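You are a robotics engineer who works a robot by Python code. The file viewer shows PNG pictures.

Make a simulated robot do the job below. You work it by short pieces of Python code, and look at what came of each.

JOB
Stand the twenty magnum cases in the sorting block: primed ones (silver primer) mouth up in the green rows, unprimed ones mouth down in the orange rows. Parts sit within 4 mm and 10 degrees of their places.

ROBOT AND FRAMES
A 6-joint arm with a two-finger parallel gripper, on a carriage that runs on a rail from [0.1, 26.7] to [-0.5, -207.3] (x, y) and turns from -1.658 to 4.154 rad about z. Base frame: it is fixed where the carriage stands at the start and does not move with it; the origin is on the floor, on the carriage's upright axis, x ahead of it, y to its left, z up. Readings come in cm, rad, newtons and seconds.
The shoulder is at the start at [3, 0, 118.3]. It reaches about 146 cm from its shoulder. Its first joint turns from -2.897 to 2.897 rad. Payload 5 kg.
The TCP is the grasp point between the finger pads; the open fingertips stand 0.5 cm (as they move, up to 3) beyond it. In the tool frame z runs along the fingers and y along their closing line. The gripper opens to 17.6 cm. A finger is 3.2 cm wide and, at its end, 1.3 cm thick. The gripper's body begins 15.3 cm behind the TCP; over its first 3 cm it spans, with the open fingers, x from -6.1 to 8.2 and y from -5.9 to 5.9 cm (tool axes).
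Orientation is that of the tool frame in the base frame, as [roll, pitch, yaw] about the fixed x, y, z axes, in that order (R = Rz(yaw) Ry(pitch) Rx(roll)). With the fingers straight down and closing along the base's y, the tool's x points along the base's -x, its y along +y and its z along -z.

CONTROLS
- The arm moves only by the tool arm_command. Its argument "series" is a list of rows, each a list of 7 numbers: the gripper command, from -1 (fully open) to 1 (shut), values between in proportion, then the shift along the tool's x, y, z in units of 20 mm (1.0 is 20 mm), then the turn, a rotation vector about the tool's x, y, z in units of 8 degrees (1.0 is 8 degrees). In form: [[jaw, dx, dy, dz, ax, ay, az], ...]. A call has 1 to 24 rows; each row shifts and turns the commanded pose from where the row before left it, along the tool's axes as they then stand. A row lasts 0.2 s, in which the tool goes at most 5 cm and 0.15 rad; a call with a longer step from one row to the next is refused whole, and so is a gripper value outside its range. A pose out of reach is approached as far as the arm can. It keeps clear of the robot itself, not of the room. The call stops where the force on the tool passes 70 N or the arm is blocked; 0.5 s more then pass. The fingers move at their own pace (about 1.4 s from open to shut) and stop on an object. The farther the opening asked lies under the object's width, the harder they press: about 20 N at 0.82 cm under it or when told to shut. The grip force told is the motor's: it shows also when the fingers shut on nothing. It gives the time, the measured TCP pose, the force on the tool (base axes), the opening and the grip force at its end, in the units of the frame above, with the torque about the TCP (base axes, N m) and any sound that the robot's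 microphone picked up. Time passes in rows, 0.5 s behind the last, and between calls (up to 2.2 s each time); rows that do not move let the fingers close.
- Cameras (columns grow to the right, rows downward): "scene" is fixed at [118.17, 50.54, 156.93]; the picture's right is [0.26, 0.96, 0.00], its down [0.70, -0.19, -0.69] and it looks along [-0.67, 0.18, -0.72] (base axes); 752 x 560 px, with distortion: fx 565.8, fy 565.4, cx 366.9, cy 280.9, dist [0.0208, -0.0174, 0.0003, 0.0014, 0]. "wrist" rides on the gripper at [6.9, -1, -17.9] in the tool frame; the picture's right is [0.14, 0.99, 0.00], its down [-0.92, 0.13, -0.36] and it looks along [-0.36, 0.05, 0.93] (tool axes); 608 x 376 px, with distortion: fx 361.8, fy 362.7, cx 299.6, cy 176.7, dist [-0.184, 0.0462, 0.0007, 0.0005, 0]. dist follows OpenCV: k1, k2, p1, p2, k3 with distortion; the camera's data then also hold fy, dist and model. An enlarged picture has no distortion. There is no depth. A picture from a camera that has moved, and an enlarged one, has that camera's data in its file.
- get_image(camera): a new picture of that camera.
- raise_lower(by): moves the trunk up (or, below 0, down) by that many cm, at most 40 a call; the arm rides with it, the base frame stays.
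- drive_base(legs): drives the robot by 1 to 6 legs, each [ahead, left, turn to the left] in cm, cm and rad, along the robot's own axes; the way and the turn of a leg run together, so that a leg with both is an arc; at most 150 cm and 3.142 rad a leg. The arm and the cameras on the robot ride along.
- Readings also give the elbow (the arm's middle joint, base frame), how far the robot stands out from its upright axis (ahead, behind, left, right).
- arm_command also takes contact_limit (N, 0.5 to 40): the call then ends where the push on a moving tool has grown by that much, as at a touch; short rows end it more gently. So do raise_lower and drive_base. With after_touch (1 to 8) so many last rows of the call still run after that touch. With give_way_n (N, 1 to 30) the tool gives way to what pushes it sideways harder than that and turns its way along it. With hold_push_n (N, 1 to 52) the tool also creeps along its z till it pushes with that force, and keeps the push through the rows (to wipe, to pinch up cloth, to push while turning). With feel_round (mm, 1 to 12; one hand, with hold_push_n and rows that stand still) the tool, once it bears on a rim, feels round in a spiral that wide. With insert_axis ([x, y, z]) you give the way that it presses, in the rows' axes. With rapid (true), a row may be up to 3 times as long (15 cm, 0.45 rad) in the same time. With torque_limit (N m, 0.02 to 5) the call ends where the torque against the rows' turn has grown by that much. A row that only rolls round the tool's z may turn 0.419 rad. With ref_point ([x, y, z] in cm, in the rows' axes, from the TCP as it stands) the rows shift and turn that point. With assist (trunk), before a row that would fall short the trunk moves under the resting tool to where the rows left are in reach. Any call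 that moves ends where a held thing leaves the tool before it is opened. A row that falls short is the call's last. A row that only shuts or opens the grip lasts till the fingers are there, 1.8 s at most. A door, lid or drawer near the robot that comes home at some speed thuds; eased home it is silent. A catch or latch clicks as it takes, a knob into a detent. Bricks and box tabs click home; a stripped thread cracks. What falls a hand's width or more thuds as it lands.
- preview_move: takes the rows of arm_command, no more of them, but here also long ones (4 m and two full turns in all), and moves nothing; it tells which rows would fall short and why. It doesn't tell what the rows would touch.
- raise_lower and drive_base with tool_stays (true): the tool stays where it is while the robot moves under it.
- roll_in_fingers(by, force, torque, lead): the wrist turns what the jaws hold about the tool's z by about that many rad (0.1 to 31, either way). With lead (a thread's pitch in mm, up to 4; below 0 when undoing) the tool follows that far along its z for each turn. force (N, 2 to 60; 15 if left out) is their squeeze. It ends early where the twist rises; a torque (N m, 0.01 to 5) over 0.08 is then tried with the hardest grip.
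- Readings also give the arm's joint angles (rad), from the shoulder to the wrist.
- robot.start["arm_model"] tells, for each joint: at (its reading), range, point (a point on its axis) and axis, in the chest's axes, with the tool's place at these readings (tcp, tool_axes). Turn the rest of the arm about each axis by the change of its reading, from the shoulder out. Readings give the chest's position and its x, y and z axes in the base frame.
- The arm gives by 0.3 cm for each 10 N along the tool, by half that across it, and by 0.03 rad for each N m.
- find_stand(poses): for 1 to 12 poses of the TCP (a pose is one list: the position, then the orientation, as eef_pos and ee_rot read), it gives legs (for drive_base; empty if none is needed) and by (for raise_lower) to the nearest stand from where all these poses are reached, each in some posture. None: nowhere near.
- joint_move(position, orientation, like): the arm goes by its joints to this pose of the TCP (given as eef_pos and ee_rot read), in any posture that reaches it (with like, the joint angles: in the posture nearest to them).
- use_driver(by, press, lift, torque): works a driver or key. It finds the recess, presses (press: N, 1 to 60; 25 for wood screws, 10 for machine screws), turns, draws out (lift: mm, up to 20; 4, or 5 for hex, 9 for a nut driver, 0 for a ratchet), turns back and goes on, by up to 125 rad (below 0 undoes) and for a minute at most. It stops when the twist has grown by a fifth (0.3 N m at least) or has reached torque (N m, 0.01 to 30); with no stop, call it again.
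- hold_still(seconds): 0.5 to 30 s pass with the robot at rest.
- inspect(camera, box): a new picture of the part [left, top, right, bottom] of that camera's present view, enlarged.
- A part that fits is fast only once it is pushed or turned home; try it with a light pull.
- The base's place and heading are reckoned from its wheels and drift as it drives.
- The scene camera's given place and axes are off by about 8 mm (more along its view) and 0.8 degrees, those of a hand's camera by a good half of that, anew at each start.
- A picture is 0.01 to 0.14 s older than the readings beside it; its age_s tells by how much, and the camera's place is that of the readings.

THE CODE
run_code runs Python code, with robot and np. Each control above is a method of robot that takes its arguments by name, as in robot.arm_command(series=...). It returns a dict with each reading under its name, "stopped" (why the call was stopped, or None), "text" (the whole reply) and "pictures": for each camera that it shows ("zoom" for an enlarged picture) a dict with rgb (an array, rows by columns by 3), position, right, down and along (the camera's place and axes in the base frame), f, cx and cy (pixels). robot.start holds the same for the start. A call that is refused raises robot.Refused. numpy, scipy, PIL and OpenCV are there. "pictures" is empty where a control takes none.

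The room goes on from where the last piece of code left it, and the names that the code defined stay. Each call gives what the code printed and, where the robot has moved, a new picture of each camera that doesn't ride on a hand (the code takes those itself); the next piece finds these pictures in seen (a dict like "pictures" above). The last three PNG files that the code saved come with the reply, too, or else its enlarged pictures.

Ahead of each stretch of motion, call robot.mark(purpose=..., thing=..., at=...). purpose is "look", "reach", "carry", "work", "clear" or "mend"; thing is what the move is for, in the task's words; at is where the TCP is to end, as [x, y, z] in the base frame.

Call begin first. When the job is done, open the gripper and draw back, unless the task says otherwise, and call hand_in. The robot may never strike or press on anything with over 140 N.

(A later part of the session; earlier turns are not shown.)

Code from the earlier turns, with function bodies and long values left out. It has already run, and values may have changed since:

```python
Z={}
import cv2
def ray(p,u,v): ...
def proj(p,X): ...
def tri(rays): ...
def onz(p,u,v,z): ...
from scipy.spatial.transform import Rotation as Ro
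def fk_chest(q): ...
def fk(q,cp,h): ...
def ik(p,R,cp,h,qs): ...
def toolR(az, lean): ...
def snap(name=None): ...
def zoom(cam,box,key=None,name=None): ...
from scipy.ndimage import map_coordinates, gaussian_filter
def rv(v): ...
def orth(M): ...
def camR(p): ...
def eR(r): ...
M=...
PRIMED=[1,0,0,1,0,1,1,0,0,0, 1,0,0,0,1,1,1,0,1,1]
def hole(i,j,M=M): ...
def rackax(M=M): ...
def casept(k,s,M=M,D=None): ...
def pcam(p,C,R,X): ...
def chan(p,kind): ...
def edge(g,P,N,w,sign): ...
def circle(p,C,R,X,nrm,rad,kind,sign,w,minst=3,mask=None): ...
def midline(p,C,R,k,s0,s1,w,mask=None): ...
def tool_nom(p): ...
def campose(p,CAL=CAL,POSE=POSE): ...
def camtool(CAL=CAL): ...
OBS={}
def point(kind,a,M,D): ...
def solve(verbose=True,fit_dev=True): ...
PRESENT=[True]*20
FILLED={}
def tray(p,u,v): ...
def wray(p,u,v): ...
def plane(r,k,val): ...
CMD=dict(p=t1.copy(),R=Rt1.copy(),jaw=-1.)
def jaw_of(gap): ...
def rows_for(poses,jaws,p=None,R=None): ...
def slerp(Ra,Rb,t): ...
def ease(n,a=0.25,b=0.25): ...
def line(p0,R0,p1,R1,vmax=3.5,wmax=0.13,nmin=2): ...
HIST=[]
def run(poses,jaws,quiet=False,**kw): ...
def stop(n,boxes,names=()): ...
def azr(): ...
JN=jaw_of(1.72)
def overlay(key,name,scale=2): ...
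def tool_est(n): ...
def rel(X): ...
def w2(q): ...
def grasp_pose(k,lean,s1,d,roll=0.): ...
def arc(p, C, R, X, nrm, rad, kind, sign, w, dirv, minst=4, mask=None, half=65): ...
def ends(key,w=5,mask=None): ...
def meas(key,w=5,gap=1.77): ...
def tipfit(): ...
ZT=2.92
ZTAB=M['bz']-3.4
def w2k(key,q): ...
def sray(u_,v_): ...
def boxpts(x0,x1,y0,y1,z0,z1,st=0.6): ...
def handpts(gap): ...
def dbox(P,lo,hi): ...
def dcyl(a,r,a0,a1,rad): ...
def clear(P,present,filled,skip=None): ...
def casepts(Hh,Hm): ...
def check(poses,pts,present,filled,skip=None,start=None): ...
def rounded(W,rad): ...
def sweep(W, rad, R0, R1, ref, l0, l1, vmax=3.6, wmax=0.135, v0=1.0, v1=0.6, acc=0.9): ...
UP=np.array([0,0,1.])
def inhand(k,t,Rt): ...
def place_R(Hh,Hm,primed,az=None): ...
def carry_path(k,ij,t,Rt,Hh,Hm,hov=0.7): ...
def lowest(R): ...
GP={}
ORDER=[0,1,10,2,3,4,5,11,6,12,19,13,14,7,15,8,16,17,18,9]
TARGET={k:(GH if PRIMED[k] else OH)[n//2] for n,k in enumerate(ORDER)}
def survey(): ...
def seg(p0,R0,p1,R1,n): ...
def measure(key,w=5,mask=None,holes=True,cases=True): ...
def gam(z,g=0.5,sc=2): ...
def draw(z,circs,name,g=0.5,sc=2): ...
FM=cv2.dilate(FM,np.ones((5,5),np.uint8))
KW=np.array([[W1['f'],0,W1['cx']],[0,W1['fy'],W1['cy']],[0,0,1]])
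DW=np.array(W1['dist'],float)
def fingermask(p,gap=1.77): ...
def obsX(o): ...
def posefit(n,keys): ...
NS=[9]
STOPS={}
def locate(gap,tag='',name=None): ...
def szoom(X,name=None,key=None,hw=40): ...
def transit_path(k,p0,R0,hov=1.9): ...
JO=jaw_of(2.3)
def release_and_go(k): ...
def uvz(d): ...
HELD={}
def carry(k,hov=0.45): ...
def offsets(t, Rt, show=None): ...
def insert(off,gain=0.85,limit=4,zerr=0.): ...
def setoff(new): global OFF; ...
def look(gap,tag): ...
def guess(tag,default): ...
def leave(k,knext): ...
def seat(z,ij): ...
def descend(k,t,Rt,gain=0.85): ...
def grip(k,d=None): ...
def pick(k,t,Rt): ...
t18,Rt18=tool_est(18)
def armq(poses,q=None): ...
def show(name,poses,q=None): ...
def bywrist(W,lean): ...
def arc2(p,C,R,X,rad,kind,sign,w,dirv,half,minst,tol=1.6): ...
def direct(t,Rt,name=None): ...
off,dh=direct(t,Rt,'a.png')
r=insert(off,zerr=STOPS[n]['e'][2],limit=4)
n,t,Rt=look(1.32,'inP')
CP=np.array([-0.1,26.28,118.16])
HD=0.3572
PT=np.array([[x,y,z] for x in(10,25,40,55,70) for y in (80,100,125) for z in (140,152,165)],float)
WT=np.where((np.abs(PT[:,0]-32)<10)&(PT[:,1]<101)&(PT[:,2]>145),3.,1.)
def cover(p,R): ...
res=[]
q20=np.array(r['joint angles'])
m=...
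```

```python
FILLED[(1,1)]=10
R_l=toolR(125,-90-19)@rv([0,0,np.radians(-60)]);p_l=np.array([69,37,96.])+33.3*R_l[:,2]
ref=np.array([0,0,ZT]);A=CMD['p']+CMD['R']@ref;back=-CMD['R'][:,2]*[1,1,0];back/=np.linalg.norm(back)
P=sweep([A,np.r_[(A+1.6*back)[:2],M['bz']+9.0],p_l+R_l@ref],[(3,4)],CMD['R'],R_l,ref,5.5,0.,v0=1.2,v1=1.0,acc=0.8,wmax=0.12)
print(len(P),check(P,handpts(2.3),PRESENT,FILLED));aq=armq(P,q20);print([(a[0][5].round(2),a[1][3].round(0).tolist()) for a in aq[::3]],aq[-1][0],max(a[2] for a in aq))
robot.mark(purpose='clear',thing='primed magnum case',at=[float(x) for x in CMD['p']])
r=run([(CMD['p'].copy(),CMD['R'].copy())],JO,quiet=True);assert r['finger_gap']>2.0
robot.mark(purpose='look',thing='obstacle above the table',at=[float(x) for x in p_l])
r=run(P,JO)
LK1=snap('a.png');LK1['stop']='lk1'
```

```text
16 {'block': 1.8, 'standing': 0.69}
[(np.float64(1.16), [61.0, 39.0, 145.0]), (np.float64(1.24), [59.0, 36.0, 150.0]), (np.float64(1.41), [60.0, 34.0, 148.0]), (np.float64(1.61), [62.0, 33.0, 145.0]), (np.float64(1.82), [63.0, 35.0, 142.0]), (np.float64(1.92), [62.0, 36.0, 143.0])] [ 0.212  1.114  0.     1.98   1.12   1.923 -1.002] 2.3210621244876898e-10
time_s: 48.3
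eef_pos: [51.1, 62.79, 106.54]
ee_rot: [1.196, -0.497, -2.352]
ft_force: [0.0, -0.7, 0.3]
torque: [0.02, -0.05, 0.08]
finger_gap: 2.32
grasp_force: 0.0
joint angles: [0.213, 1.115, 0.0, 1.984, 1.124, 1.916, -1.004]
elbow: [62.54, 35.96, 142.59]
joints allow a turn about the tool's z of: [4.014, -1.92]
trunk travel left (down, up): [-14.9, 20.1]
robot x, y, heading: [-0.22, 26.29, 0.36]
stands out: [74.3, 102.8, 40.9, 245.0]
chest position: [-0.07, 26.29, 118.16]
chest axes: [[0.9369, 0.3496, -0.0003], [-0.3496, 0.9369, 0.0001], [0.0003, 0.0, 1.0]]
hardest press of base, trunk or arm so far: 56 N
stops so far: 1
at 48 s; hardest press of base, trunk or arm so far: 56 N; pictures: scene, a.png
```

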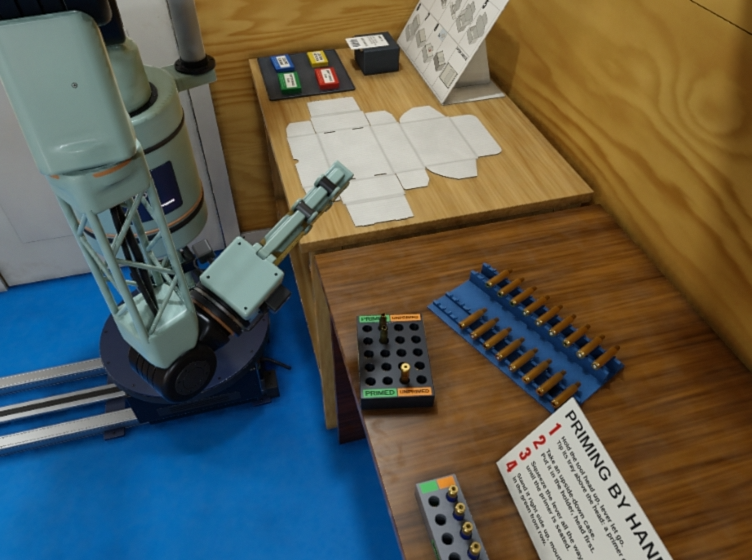

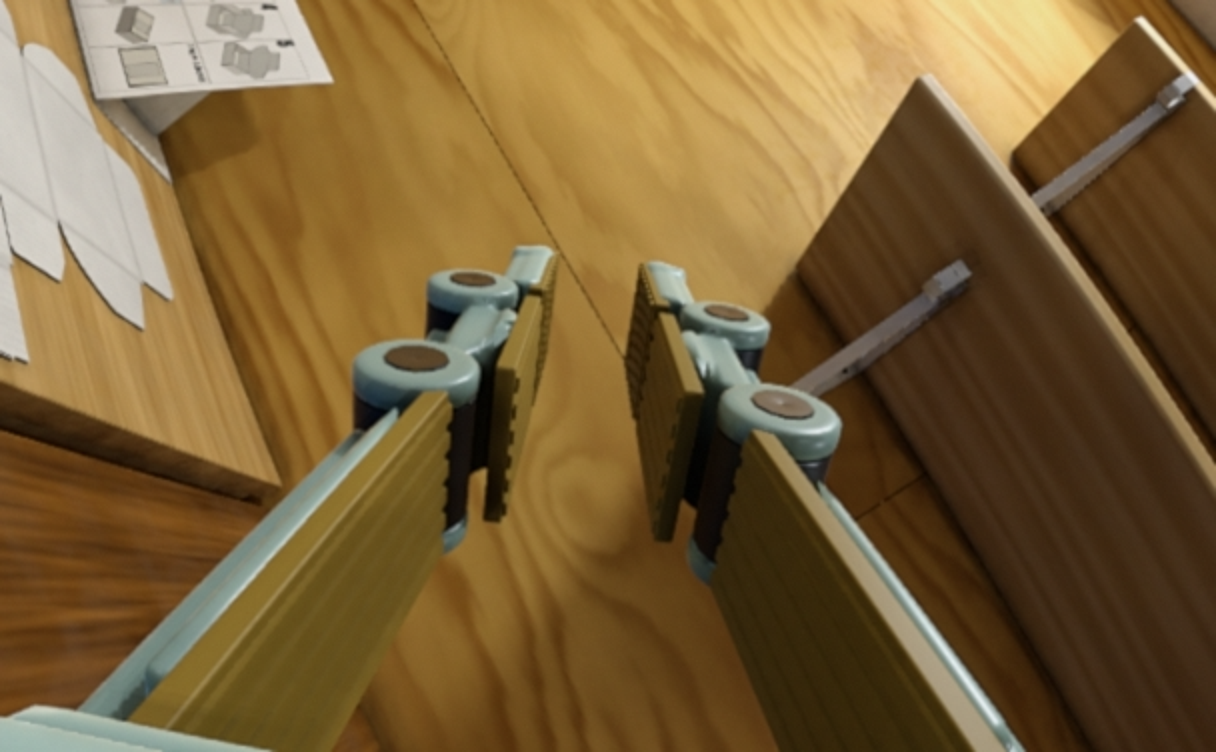

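```python
def lray(p,u_,v_):
    x,y=cv2.undistortPointsIter(np.array([[[u_/2-.25,v_/2-.25]]],float),KW,DW,None,None,(3,200,1e-10))[0,0];C,R=campose(p);d=R@np.array([x,y,1]);return C,d/np.linalg.norm(d)
print('table corner at wall',plane(lray(LK1,262,500),2,ZTAB),plane(lray(LK1,378,745),2,ZTAB))
for yw in (129.5,131):
    a=plane(lray(LK1,797,270),1,yw);b=plane(lray(LK1,1083,748),1,yw);print('wall line',a,b,'seam',plane(lray(LK1,420,10),1,yw),plane(lray(LK1,620,350),1,yw))
    zs_=(a[2]+b[2])/2;print(' front edge',plane(lray(LK1,918,78),2,zs_),plane(lray(LK1,1214,508),2,zs_),plane(lray(LK1,918,78),0,a[0]))
    bt=plane(lray(LK1,962,262),2,zs_);print(' bracket tip',bt,plane(lray(LK1,945,288),0,bt[0]),plane(lray(LK1,805,388),0,bt[0]))
    print(' upper',plane(lray(LK1,1012,160),1,yw))
z=zoom('wrist',[380,20,608,230],'lk1z','a.png');z['stop']='lk1'
z=zoom('wrist',[400,190,608,376],'lk1y','b.png');z['stop']='lk1'
```

```text
table corner at wall [ 31.041 127.379  75.395] [ 61.507 129.598  75.395]
wall line [ 35.787 129.5   147.116] [104.637 129.5   145.947] seam [-27.985 129.5   121.358] [ 34.331 129.5   121.293]
 front edge [ 35.601  90.629 146.531] [ 76.168  91.6   146.531] [ 35.787  90.22  146.144]
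 bracket tip [ 49.289 100.566 146.531] [ 49.289 112.498 151.974] [ 49.289 132.487 140.318]
 upper [ 36.274 129.5   187.752]
wall line [ 35.423 131.    147.892] [105.497 131.    146.702] seam [-29.482 131.    121.676] [ 33.941 131.    121.61 ]
 front edge [ 35.234  91.438 147.297] [ 76.521  92.426 147.297] [ 35.423  91.022 146.903]
 bracket tip [ 49.165 101.552 147.297] [ 49.165 113.696 152.836] [ 49.165 134.04  140.973]
 upper [ 35.918 131.    189.251]
at 48 s; hardest press of base, trunk or arm so far: 56 N; pictures: a.png, b.png
```

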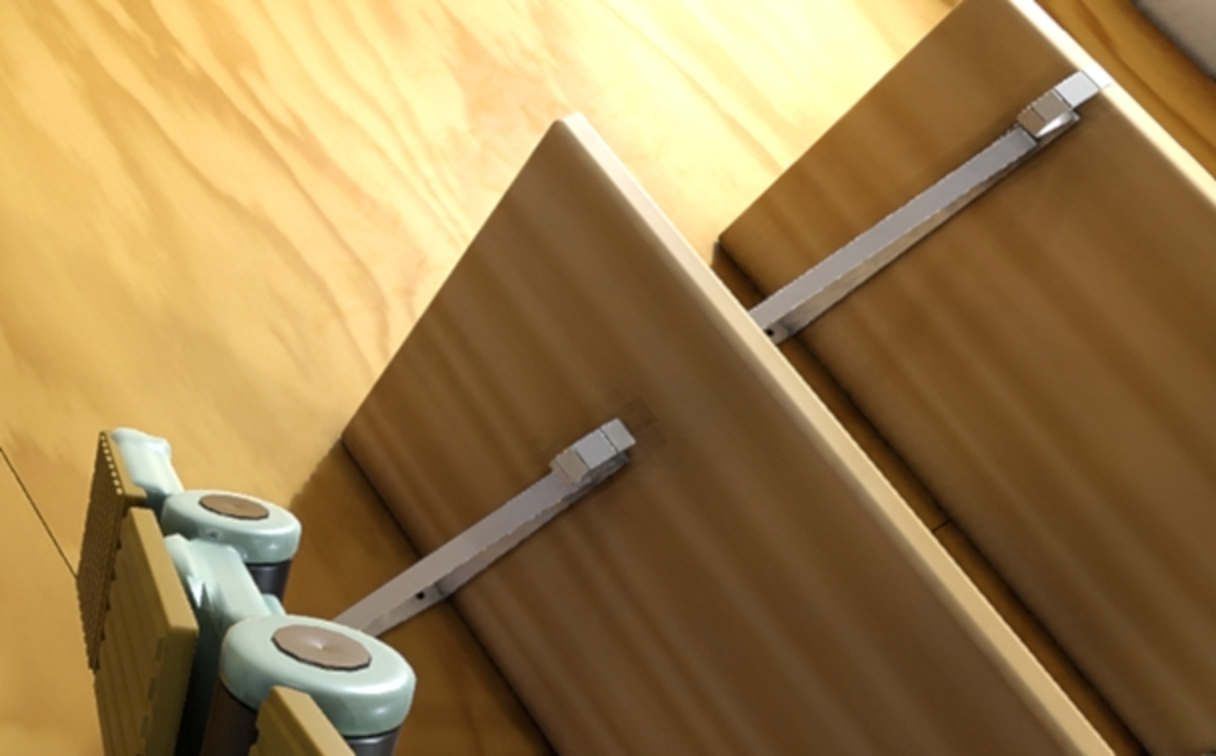

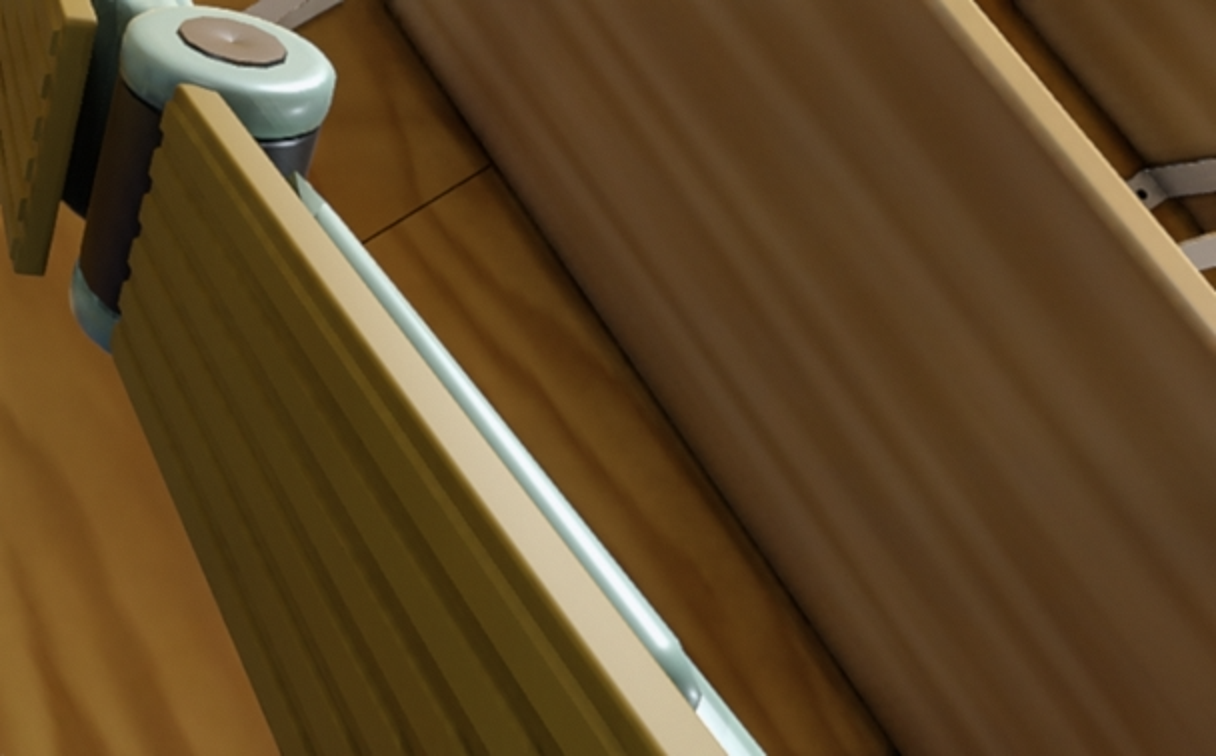

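```python
print([i for i,h in enumerate(HIST) if 'leant' in h['text']],len(HIST))
def shelfdist(pts):
    d=(pts[5]-pts[4])/np.linalg.norm(pts[5]-pts[4]);F=pts[4]+np.outer(np.linspace(-17,33,26),d);U=pts[1]+np.outer(np.linspace(.5,1,8),pts[3]-pts[1])
    def dist(P):
        a=dbox(P,[35.7,90.5,146.3],[160,131,195]);B=np.array([48.5,100,146])+np.outer(np.linspace(0,1,20),[0,29.5,-24])
        return min(a.min(),np.linalg.norm(P[:,None]-B[None],axis=2).min()-2)
    return dist(F),dist(U)
print('at the contact',shelfdist(fk(ik(t18,Rt18,np.array([-.03,26.24,118.3]),.3565,[-.7,1,0,1.5,-.4,1,2.4])[0],np.array([-.03,26.24,118.3]),.3565)[2]))
def armcheck(poses,q=None):
    aq=armq(poses,q);s=np.array([shelfdist(a[1]) for a in aq]);Q=np.array([a[0] for a in aq])
    return dict(fore=round(s[:,0].min(),1),upper=round(s[:,1].min(),1),ik=round(max(a[2] for a in aq),2),j4=Q[:,3].min().round(2),j6=(Q[:,5].min().round(2),Q[:,5].max().round(2)),j7=Q[:,6].max().round(2),wy=round(max(a[1][5][1] for a in aq),1),dq=np.abs(np.diff(Q,axis=0)).max().round(2))
GP[14]=(28,5.8,0.69,0);GP[15]=(27,5.8,0.67,0);GP[16]=(25,5.8,0.62,0);GP[18]=(21,5.8,0.54,0);GP[19]=(17,5.8,0.45,0)
def fmt(d): return ' '.join('%s=%s'%(k,tuple(map(float,v)) if isinstance(v,tuple) else float(v)) for k,v in d.items())
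def survey2(zc):
    global CP
    old=CP.copy();CP=np.array([-0.1,26.28,zc]);last=None;print('trunk',zc)
    for k in ORDER[3:]:
        tg,Rg=grasp_pose(k,*GP[k]);Hh,Hm=inhand(k,tg,Rg);P,E,R1=carry_path(k,TARGET[k],tg,Rg,Hh,Hm)
        T=transit_path(k,*last)[0] if last else []
        print(' ',k,'UP'[PRIMED[k]],fmt(armcheck(T+[(tg,Rg)]+P,np.array([-.5,1,0,1.5,-.5 if PRIMED[k] else 1,1,2.4 if PRIMED[k] else .3]))))
        pf=P[-1][0].copy();pf[2]=M['bz']+0.3-lowest(R1);last=(pf,R1)
    CP=old
survey2(118.16);survey2(104)
```

```text
[17, 18] 23
at the contact (np.float64(4.474191543214555), np.float64(15.516397123020603))
trunk 118.16
  2 U fore=11.7 upper=17.6 ik=0.0 j4=1.68 j6=(0.51, 1.02) j7=2.64 wy=92.4 dq=0.29
  3 P fore=6.5 upper=13.1 ik=0.0 j4=1.35 j6=(0.62, 1.2) j7=2.65 wy=105.8 dq=0.28
  4 U fore=10.8 upper=16.8 ik=0.0 j4=1.68 j6=(0.55, 1.2) j7=2.67 wy=93.0 dq=0.26
  5 P fore=7.4 upper=14.0 ik=0.0 j4=1.17 j6=(0.69, 1.23) j7=2.68 wy=108.2 dq=0.26
  11 U fore=9.9 upper=16.0 ik=0.0 j4=1.65 j6=(0.46, 1.24) j7=2.7 wy=93.6 dq=0.31
  6 P fore=7.6 upper=14.4 ik=0.0 j4=1.07 j6=(0.73, 1.26) j7=2.71 wy=109.3 dq=0.25
  12 U fore=9.0 upper=15.5 ik=0.0 j4=1.58 j6=(0.48, 1.27) j7=2.73 wy=94.2 dq=0.29
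  19 P fore=6.9 upper=14.6 ik=0.0 j4=0.58 j6=(0.74, 1.38) j7=2.74 wy=115.0 dq=0.25
  13 U fore=10.9 upper=17.4 ik=0.0 j4=1.58 j6=(0.57, 1.36) j7=2.57 wy=94.6 dq=0.26
  14 P fore=5.4 upper=11.8 ik=0.0 j4=1.08 j6=(0.61, 1.25) j7=2.58 wy=115.0 dq=0.3
  7 U fore=9.9 upper=15.0 ik=0.0 j4=1.43 j6=(0.68, 1.21) j7=2.65 wy=96.8 dq=0.21
  15 P fore=6.1 upper=12.3 ik=0.0 j4=0.99 j6=(0.65, 1.28) j7=2.65 wy=115.6 dq=0.28
  8 U fore=8.5 upper=12.9 ik=0.0 j4=1.33 j6=(0.72, 1.25) j7=2.7 wy=98.9 dq=0.19
  16 P fore=6.7 upper=12.6 ik=0.0 j4=0.91 j6=(0.7, 1.31) j7=2.71 wy=115.8 dq=0.27
  17 U fore=8.1 upper=13.6 ik=0.0 j4=1.39 j6=(0.66, 1.32) j7=2.69 wy=98.1 dq=0.21
  18 P fore=6.9 upper=13.1 ik=0.0 j4=0.69 j6=(0.77, 1.41) j7=2.7 wy=116.0 dq=0.25
  9 U fore=6.7 upper=11.5 ik=0.0 j4=1.22 j6=(0.78, 1.41) j7=2.77 wy=102.0 dq=0.18
trunk 104
  2 U fore=16.4 upper=22.8 ik=0.0 j4=1.68 j6=(0.71, 1.14) j7=2.49 wy=92.4 dq=0.22
  3 P fore=11.9 upper=18.7 ik=0.0 j4=1.34 j6=(0.82, 1.28) j7=2.51 wy=105.8 dq=0.22
  4 U fore=15.8 upper=22.4 ik=0.0 j4=1.68 j6=(0.75, 1.28) j7=2.53 wy=93.0 dq=0.2
  5 P fore=12.8 upper=19.4 ik=0.0 j4=1.17 j6=(0.88, 1.33) j7=2.54 wy=108.2 dq=0.21
  11 U fore=14.8 upper=22.1 ik=0.0 j4=1.7 j6=(0.65, 1.32) j7=2.56 wy=93.6 dq=0.23
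  6 P fore=12.9 upper=19.6 ik=0.0 j4=1.07 j6=(0.92, 1.37) j7=2.57 wy=109.3 dq=0.2
  12 U fore=14.3 upper=22.0 ik=0.0 j4=1.63 j6=(0.67, 1.35) j7=2.58 wy=94.2 dq=0.22
  19 P fore=12.2 upper=19.5 ik=0.0 j4=0.51 j6=(0.91, 1.55) j7=2.59 wy=115.0 dq=0.24
  13 U fore=15.2 upper=22.3 ik=0.0 j4=1.57 j6=(0.74, 1.42) j7=2.43 wy=94.6 dq=0.21
  14 P fore=11.0 upper=18.1 ik=0.0 j4=1.06 j6=(0.8, 1.4) j7=2.45 wy=115.0 dq=0.23
  7 U fore=14.9 upper=20.4 ik=0.0 j4=1.44 j6=(0.87, 1.29) j7=2.52 wy=96.8 dq=0.18
  15 P fore=11.6 upper=18.3 ik=0.0 j4=0.97 j6=(0.84, 1.43) j7=2.53 wy=115.6 dq=0.22
  8 U fore=13.8 upper=18.9 ik=0.0 j4=1.34 j6=(0.9, 1.33) j7=2.58 wy=98.9 dq=0.17
  16 P fore=12.3 upper=18.3 ik=0.0 j4=0.88 j6=(0.88, 1.45) j7=2.59 wy=115.8 dq=0.22
  17 U fore=13.1 upper=19.6 ik=0.0 j4=1.4 j6=(0.84, 1.39) j7=2.56 wy=98.1 dq=0.18
  18 P fore=12.3 upper=18.8 ik=0.0 j4=0.64 j6=(0.95, 1.52) j7=2.57 wy=116.0 dq=0.21
  9 U fore=12.5 upper=17.8 ik=0.0 j4=1.21 j6=(0.93, 1.48) j7=2.67 wy=102.0 dq=0.16
at 48 s; hardest press of base, trunk or arm so far: 56 N; pictures: none, as the robot has not moved
```

```python
k=2;tg,Rg=grasp_pose(k,*GP[k])
print(check([(CMD['p']-14.4*UP,CMD['R'])],handpts(2.3),PRESENT,FILLED))
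robot.mark(purpose='reach',thing='unprimed magnum case',at=[float(x) for x in tg])
r=robot.raise_lower(by=-14.4);print(r['text']);assert not r['stopped']
CP=np.array(r['chest position']);HD=float(np.arctan2(r['chest axes'][0][1],r['chest axes'][0][0]))
p=snap();tc,Rc_=tool_nom(p);print('cmd-14.4',CMD['p']-14.4*UP,'cam',tc,'eef',r['eef_pos'],Ro.from_matrix(Rc_@CMD['R'].T).as_rotvec()*1e3)
CMD.update(p=(tc+np.array(r['eef_pos'])+CMD['p']-14.4*UP)/3,R=slerp(CMD['R'],slerp(Rc_,eR(r),.5),.6));OFF=np.zeros(3);ERR={}
ref=np.array([0,0,ZT]);A=CMD['p']+CMD['R']@ref;B=tg+1.9*UP+Rg@ref
P=sweep([A,np.r_[B[:2],B[2]+8.5],B],[(8,5)],CMD['R'],Rg,ref,0.,2.5,v0=1.0,v1=0.4,acc=0.8,wmax=0.125)
print(len(P),check(P,handpts(2.3),PRESENT,FILLED),fmt(armcheck(P,np.array(r['joint angles']))))
```

```text
{}
time_s: 50.6
eef_pos: [50.99, 62.99, 92.33]
ee_rot: [1.191, -0.496, -2.347]
ft_force: [0.6, 0.4, -0.4]
torque: [0.07, 0.03, 0.02]
finger_gap: 2.32
grasp_force: 0.1
joint angles: [0.211, 1.117, 0.0, 1.984, 1.122, 1.92, -1.004]
elbow: [62.58, 36.34, 128.06]
trunk travel left (down, up): [-0.5, 34.5]
robot x, y, heading: [-0.22, 26.29, 0.36]
stands out: [74.3, 102.8, 40.9, 245.0]
chest position: [0.05, 26.38, 103.98]
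chest axes: [[0.9369, 0.3496, -0.0001], [-0.3496, 0.9369, 0.0], [0.0001, 0.0, 1.0]]
hardest press of base, trunk or arm so far: 56 N
stops so far: 1
cmd-14.4 [50.941 62.792 92.441] cam [51.109 63.045 92.234] eef [50.99, 62.99, 92.33] [-4.09   3.825 -3.69 ]
17 {'plate': 2.68, 'rail': 1.55, 'lying': 0.64} fore=36.0 upper=39.2 ik=0.0 j4=1.87 j6=(0.85, 1.92) j7=0.67 wy=63.2 dq=0.18
at 51 s; hardest press of base, trunk or arm so far: 56 N; pictures: scene
```

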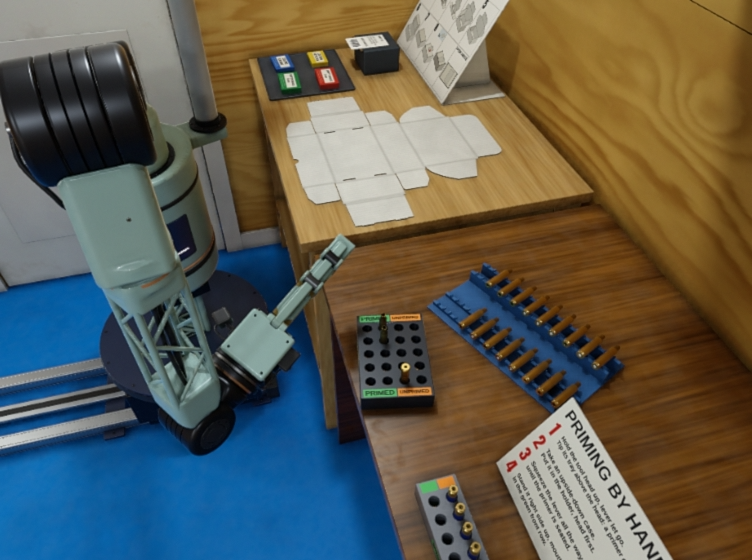

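```python
LASTQ=np.array(r['joint angles'])
def run(poses,jaws,quiet=False,soft=False,**kw):
    global LASTQ,CP
    if np.isscalar(jaws): jaws=[jaws]*len(poses)
    if len(poses)>6:
        a=armcheck(poses,LASTQ);assert a['fore']>9.5 and a['upper']>14 and a['ik']<0.02 and a['wy']<118,a
    r=robot.arm_command(series=rows_for(poses,jaws),**kw)
    CMD.update(p=poses[-1][0].copy(),R=poses[-1][1].copy(),jaw=jaws[-1]);HIST.append({k:v for k,v in r.items() if k!='pictures'})
    LASTQ=np.array(r['joint angles']);odd=r['stopped'] or 'leant' in r['text'] or 'sound' in r['text'] or 'short' in r['text'] or abs(r['chest position'][2]-CP[2])>0.5
    if not quiet or odd: print(r['text'])
    if odd and not (soft and r['stopped'] and 'as much as was asked' in r['stopped']): raise RuntimeError('unexpected')
    return r
r=run(P+[P[-1]],[JO]*4+[JN]*(len(P)-3))
n,t,Rt=look(1.75,'preU');print('to go',uvz(tg-t))
OBS.update(STOPS[n]['obs']);overlay('s%d_0'%n,'a.png')
```

```text
time_s: 54.6
eef_pos: [59.42, 84.74, 81.53]
ee_rot: [3.136, -0.786, 1.989]
ft_force: [0.1, -0.6, 0.3]
torque: [0.04, -0.02, -0.05]
finger_gap: 1.75
grasp_force: 0.1
joint angles: [-0.14, 0.813, 0.0, 1.873, 1.223, 0.85, 0.618]
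elbow: [47.01, 51.07, 145.12]
joints allow a turn about the tool's z of: [2.269, -3.491]
trunk travel left (down, up): [-0.5, 34.5]
robot x, y, heading: [-0.22, 26.29, 0.36]
stands out: [84.3, 102.8, 40.9, 245.0]
chest position: [0.04, 26.38, 103.97]
chest axes: [[0.9369, 0.3496, 0.0], [-0.3496, 0.9369, 0.0], [0.0, 0.0, 1.0]]
hardest press of base, trunk or arm so far: 56 N
stops so far: 1
stop 21 preU est-cmd [ 0.117 -0.086 -0.224] [ 3.226 -3.386 -0.207] sd [0.014 0.014 0.021] rms 0.35 {'hole': 0, 'case': 13, 'line': 19} dpose [-0.116  0.029  0.036]
   error in chain [ 0.117 -0.086 -0.224]
to go [ 0.126 -0.073 -1.676]
at 55 s; hardest press of base, trunk or arm so far: 56 N; pictures: scene, a.png
```

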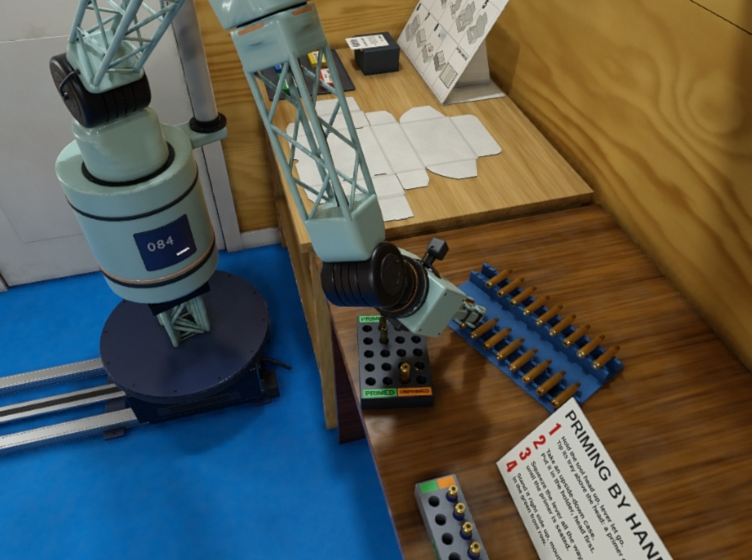

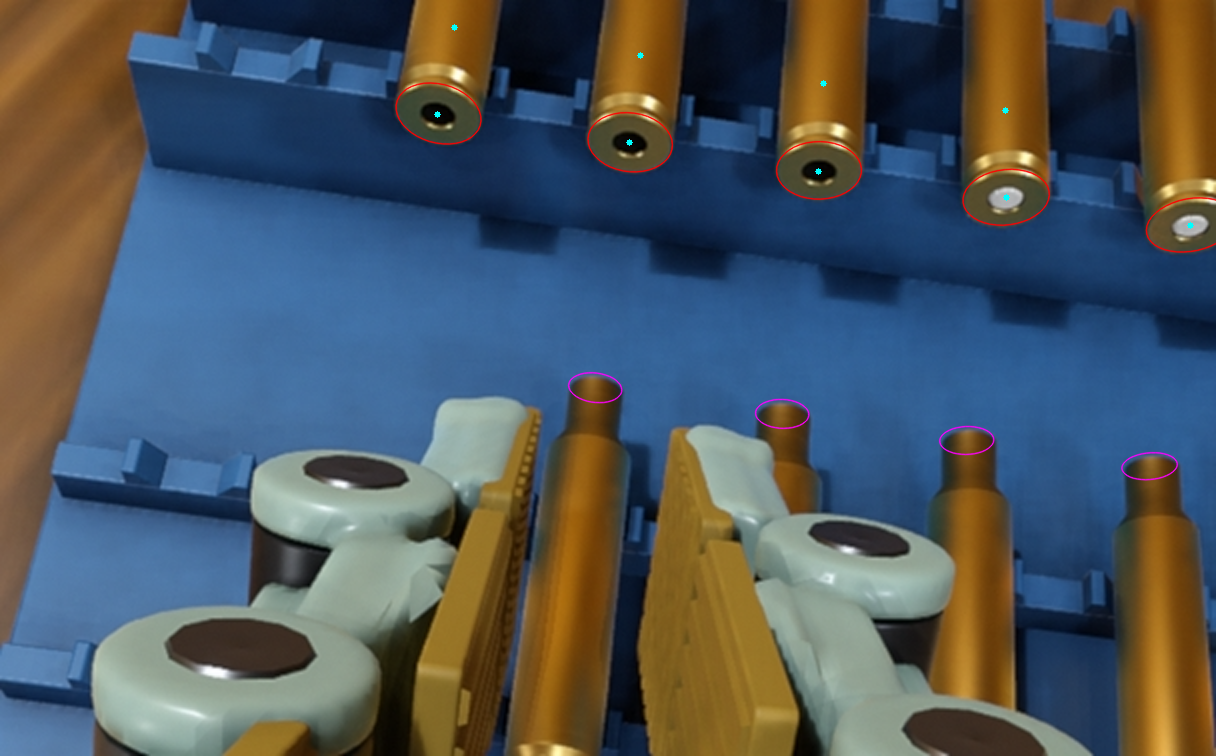

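```python
def aim(t,Rt,names=(None,None)):
    k=HELD['k']
    if PRIMED[k]:
        off,_=direct(t,Rt,names[0]);return off
    top,bot,ds,dw,db=offsets(t,Rt,names if names[0] else None)
    return np.r_[(bot+(top-bot)*0.2+(0.5*ds if ds is not None and np.linalg.norm(ds)<.25 else np.array([.045,-.02,0])))[:2],bot[2]]
def insert(off,gain=0.85,limit=4,zerr=0.):
    R=CMD['R'];setoff(OFF+np.array([0,0,zerr*gain]));p1=CMD['p']-gain*np.r_[off[:2],0];zf=M['bz']+0.3-lowest(R)
    n=max(2,int(np.ceil((p1[2]-0.1-zf)/0.45)));first=0.08 if off[2]>0.25 else 0.
    P=[(p1-first*UP,R)]+[(np.r_[p1[:2],z],R) for z in np.linspace(p1[2]-first,zf,n+1)[1:]]
    r=run(P,1.,quiet=True,soft=True,contact_limit=limit);print('insert: force',r['ft_force'],'gap',r['finger_gap'],'z',r['eef_pos'][2],'of %.2f'%zf);return r
def place(k,n,t,Rt):
    tag='UP'[PRIMED[k]];off=aim(t,Rt,('a.png','b.png'));print('  off',off)
    assert np.linalg.norm(off[:2])<0.45 and 0.1<off[2]<0.9
    if PRIMED[k] and np.linalg.norm(off[:2])>0.2:
        p1=CMD['p']-0.85*np.r_[off[:2],0]-max(off[2]-0.3,0)*UP;run([(p1,CMD['R'])]*2,1.,quiet=True)
        n,t,Rt=look(1.32,'hov2'+tag);off=aim(t,Rt,('a.png','b.png'));print('  off',off)
    r=insert(off,zerr=STOPS[n]['e'][2])
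    if r['stopped']:
        n,t,Rt=locate(1.32,'touch');CMD['p'][2]=t[2];return False,(n,t,Rt)
    n,t,Rt=look(1.32,'in'+tag);X=hole(*TARGET[k]);bot=t+Rt@(HELD['Hh'] if PRIMED[k] else HELD['Hm'])-X;print('  in hole',bot)
    assert bot[2]<-1.4 and np.linalg.norm(bot[:2])<0.25 and 1.2<r['finger_gap']<1.42
    return True,(n,t,Rt)
def survey_block(name='c.png'):
    z=szoom(hole(2,1.5)+1.5*UP,name,hw=62);C,R=campose(z);out={}
    for ij in FILLED:
        pr=ij[1]<2;X=hole(*ij)+(6.61-2.95)*UP;o=circle(z,C,R,X,UP,.37 if pr else .25,'lum',1,8)
        out[ij]=None if o is None else tuple(float(x) for x in (plane(wray(z,*o[0]),2,X[2])-X)[:2].round(2))
    hs=[(circle(z,C,R,hole(i,j),UP,.87,'log',1,5),pcam(z,C,R,hole(i,j))[0]) for i in range(5) for j in range(4) if (i,j) not in FILLED]
    hs=[a[0]-b for a,b in hs if a is not None]
    print('tops',out,'| block shift px',np.median(hs,0) if hs else None)
def cycle(k,t,Rt):
    n,t,Rt=pick(k,t,Rt);ok,(n,t,Rt)=place(k,n,t,Rt)
    if not ok: print('STOPPED AT THE HOLE');return None,n,t,Rt
    return finish(k)
def finish(k):
    i=ORDER.index(k)
    if i==19: return -1,None,None,None
    kn=ORDER[i+1];leave(k,kn);n,t,Rt=look(1.75,'pre'+'UP'[PRIMED[kn]]);print('NEXT',kn,'to go',uvz(grasp_pose(kn,*GP[kn])[0]-t));survey_block();return kn,n,t,Rt
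k,n,t,Rt=cycle(2,t,Rt)
```

```text
down: force [0.4, -0.1, 0.3] gap 1.75 0.1
stop 22 downU est-cmd [-0.087  0.011  0.105] [ 4.382 -2.606  0.103] sd [0.011 0.013 0.018] rms 0.35 {'hole': 0, 'case': 13, 'line': 21} dpose [ 0.032 -0.047  0.134]
   error in chain [ 0.013 -0.062 -0.086]
to go [-0.045  0.075 -0.105] deeper at lug -0.15
shut: gap 1.33 grip 20.1 force [-0.2, -0.3, 0.3]
stop 23 shut est-cmd [-0.085  0.01   0.104] [ 4.741 -2.704  0.024] sd [0.011 0.013 0.018] rms 0.33 {'hole': 0, 'case': 13, 'line': 18} dpose [ 0.038 -0.046  0.121]
   error in chain [ 0.015 -0.063 -0.087]
in hand [-2.598  0.064  1.045] [2.062 0.058 5.736]
carry 17 {'table': 2.72, 'plate': 2.16, 'rail': 1.1, 'lying': 0.58, 'block': 2.77, 'standing': 1.43} {'table': 2.67, 'plate': 2.11, 'rail': 0.85, 'lying': 1.94, 'block': 0.46, 'standing': 1.48}
carried: gap 1.33 force [0.3, -1.9, 0.3] [-0.564, 0.829, 0.0, 1.696, -0.829, 1.117, 2.494]
stop 24 hovU est-cmd [-0.016  0.004  0.124] [-1.984 -0.631 -1.451] sd [0.011 0.017 0.016] rms 0.28 {'hole': 17, 'case': 0, 'line': 0} dpose [-0.043  0.14   0.03 ]
   error in chain [ 0.084 -0.069 -0.067]
  top-hole [-0.02   0.004  7.191] low-hole [-0.015 -0.009  0.579] | scene [ 0.011 -0.003  0.   ] wrist top [0.03  0.004 0.039] wrist low None
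  off [-0.011 -0.008  0.579]
insert: force [-0.1, 0.7, -0.4] gap 1.33 z 82.57 of 82.46
stop 25 inU est-cmd [-0.006  0.042  0.092] [ 0.947  0.676 -1.067] sd [0.012 0.031 0.027] rms 0.68 {'hole': 10, 'case': 0, 'line': 0} dpose [-0.022  0.135 -0.003]
   error in chain [ 0.094 -0.03   0.006]
  in hole [-0.003  0.053 -1.935]
transit 11 {'plate': 2.66, 'rail': 1.75, 'lying': 0.67, 'block': 1.78, 'standing': 0.48}
arrived: gap 1.75 force [-0.1, -0.6, -0.9] [-0.642, 0.937, 0.0, 1.36, -0.468, 1.192, 2.409]
stop 26 preP est-cmd [-0.036  0.069  0.111] [-1.615 -5.413  2.694] sd [0.01  0.011 0.015] rms 0.79 {'hole': 2, 'case': 9, 'line': 18} dpose [-0.071 -0.025 -0.069]
   error in chain [ 0.064 -0.004  0.025]
NEXT 3 to go [-0.077  0.006 -2.011]
tops {(0, 1): (0.01, -0.06), (4, 2): (-0.05, -0.01), (1, 1): (0.05, -0.1), (3, 2): (0.05, -0.01)} | block shift px [-0.226  0.371]
at 66 s; hardest press of base, trunk or arm so far: 56 N; pictures: scene, a.png, b.png, c.png
```

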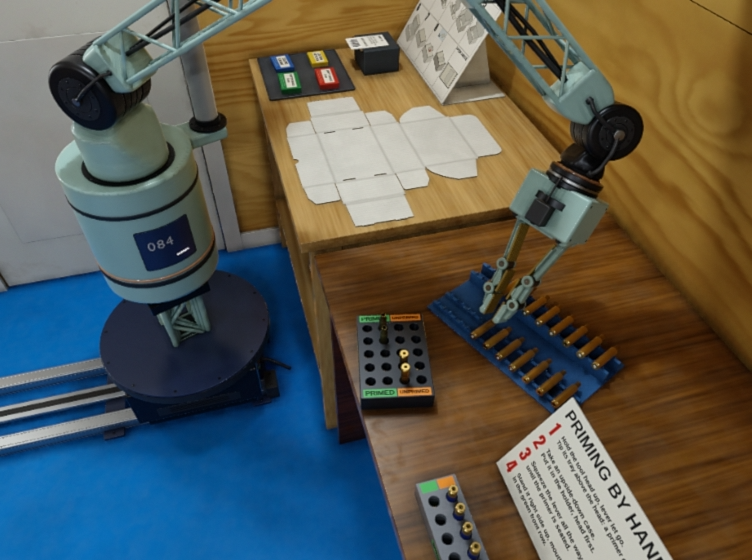

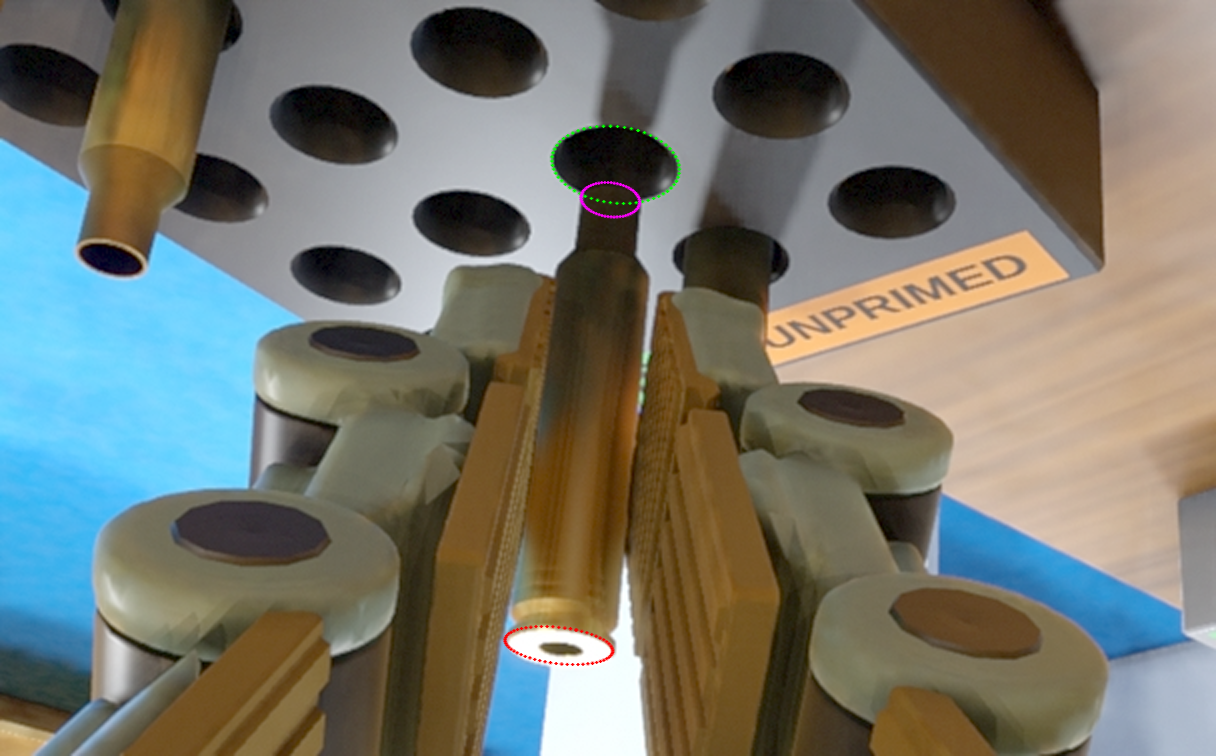

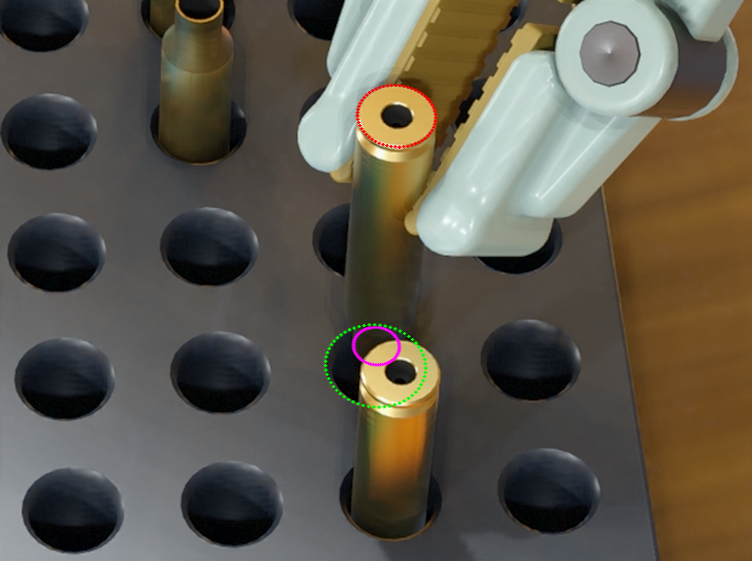

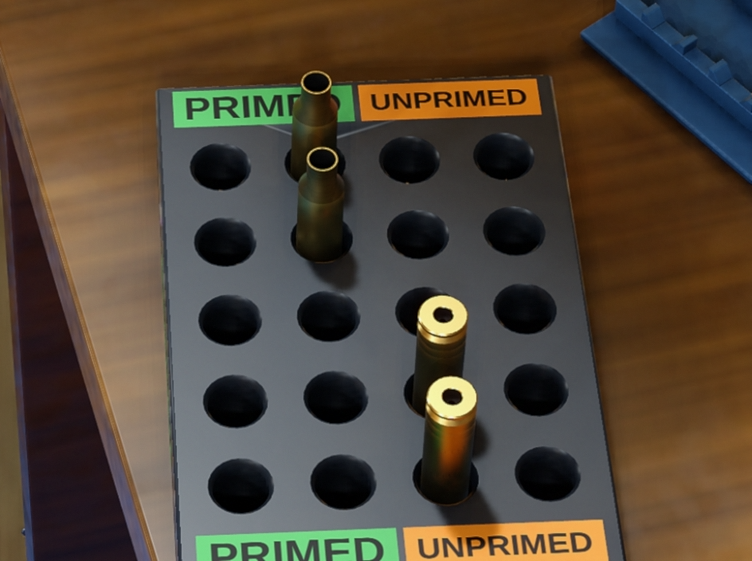

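```python
descend.__defaults__=(np.array([0.75,0.75,0.7]),)
k,n,t,Rt=cycle(3,t,Rt)
```

```text
down: force [0.1, -0.5, -0.3] gap 1.75 0.1
stop 27 downP est-cmd [-0.048 -0.048 -0.051] [-2.091 -4.555  1.901] sd [0.01  0.012 0.012] rms 0.65 {'hole': 1, 'case': 9, 'line': 14} dpose [-0.042  0.024 -0.099]
   error in chain [ 0.024 -0.069 -0.059]
to go [0.024 0.064 0.051] deeper at lug 0.07
shut: gap 1.33 grip 19.7 force [0.0, -0.7, 0.3]
stop 28 shut est-cmd [-0.046 -0.051 -0.064] [-1.871 -4.198  1.593] sd [0.011 0.013 0.014] rms 0.67 {'hole': 1, 'case': 8, 'line': 9} dpose [-0.038  0.029 -0.111]
   error in chain [ 0.027 -0.073 -0.072]
in hand [-3.783  0.064  5.122] [1.932 0.053 1.796]
carry 17 {'table': 2.65, 'plate': 2.09, 'rail': 1.26, 'lying': 0.6, 'standing': 1.42} {'table': 2.77, 'plate': 2.21, 'rail': 0.95, 'lying': 1.99, 'block': 0.45, 'standing': 1.48}
carried: gap 1.33 force [0.2, -0.1, -1.1] [0.169, 0.88, 0.0, 1.789, 0.998, 1.26, 0.461]
stop 29 hovP est-cmd [ 0.031 -0.118 -0.064] [-4.363 -5.543 -3.186] sd [0.027 0.026 0.035] rms 0.44 {'hole': 0, 'case': 17, 'line': 18} dpose [ 0.041 -0.021  0.003]
   error in chain [ 0.104 -0.14  -0.072]
  model (side,fwd) [-0.015 -0.155] height 0.37 | head moved [ 0.047 -0.007] hole moved [-0.064 -0.003]
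  off [ 0.113 -0.12   0.37 ]
insert: force [0.0, -0.2, -0.4] gap 1.29 z 81.86 of 82.12
stop 30 inP est-cmd [ 0.036  0.027 -0.07 ] [-3.733 -5.171 -3.651] sd [0.022 0.022 0.027] rms 0.49 {'hole': 1, 'case': 16, 'line': 18} dpose [ 0.078 -0.056  0.03 ]
   error in chain [ 0.109  0.005 -0.132]
  in hole [-0.022  0.112 -2.779]
transit 12 {'plate': 2.68, 'rail': 1.55, 'lying': 0.64, 'block': 1.63, 'standing': 0.58}
arrived: gap 1.7 force [0.0, -0.3, 0.3] [-0.134, 0.86, 0.0, 1.719, 1.133, 0.897, 0.745]
stop 31 preU est-cmd [-0.067  0.016  0.213] [ 2.897 -1.923  3.873] sd [0.012 0.011 0.016] rms 0.47 {'hole': 0, 'case': 15, 'line': 27} dpose [-0.081 -0.134  0.117]
   error in chain [ 0.05  -0.07  -0.012]
NEXT 4 to go [-0.041  0.055 -2.113]
tops {(0, 1): None, (4, 2): (-0.05, -0.01), (1, 1): None, (3, 2): (0.05, -0.01), (2, 1): (0.0, 0.06)} | block shift px [-0.257  0.387]
at 78 s; hardest press of base, trunk or arm so far: 56 N; pictures: scene, a.png, c.png
```

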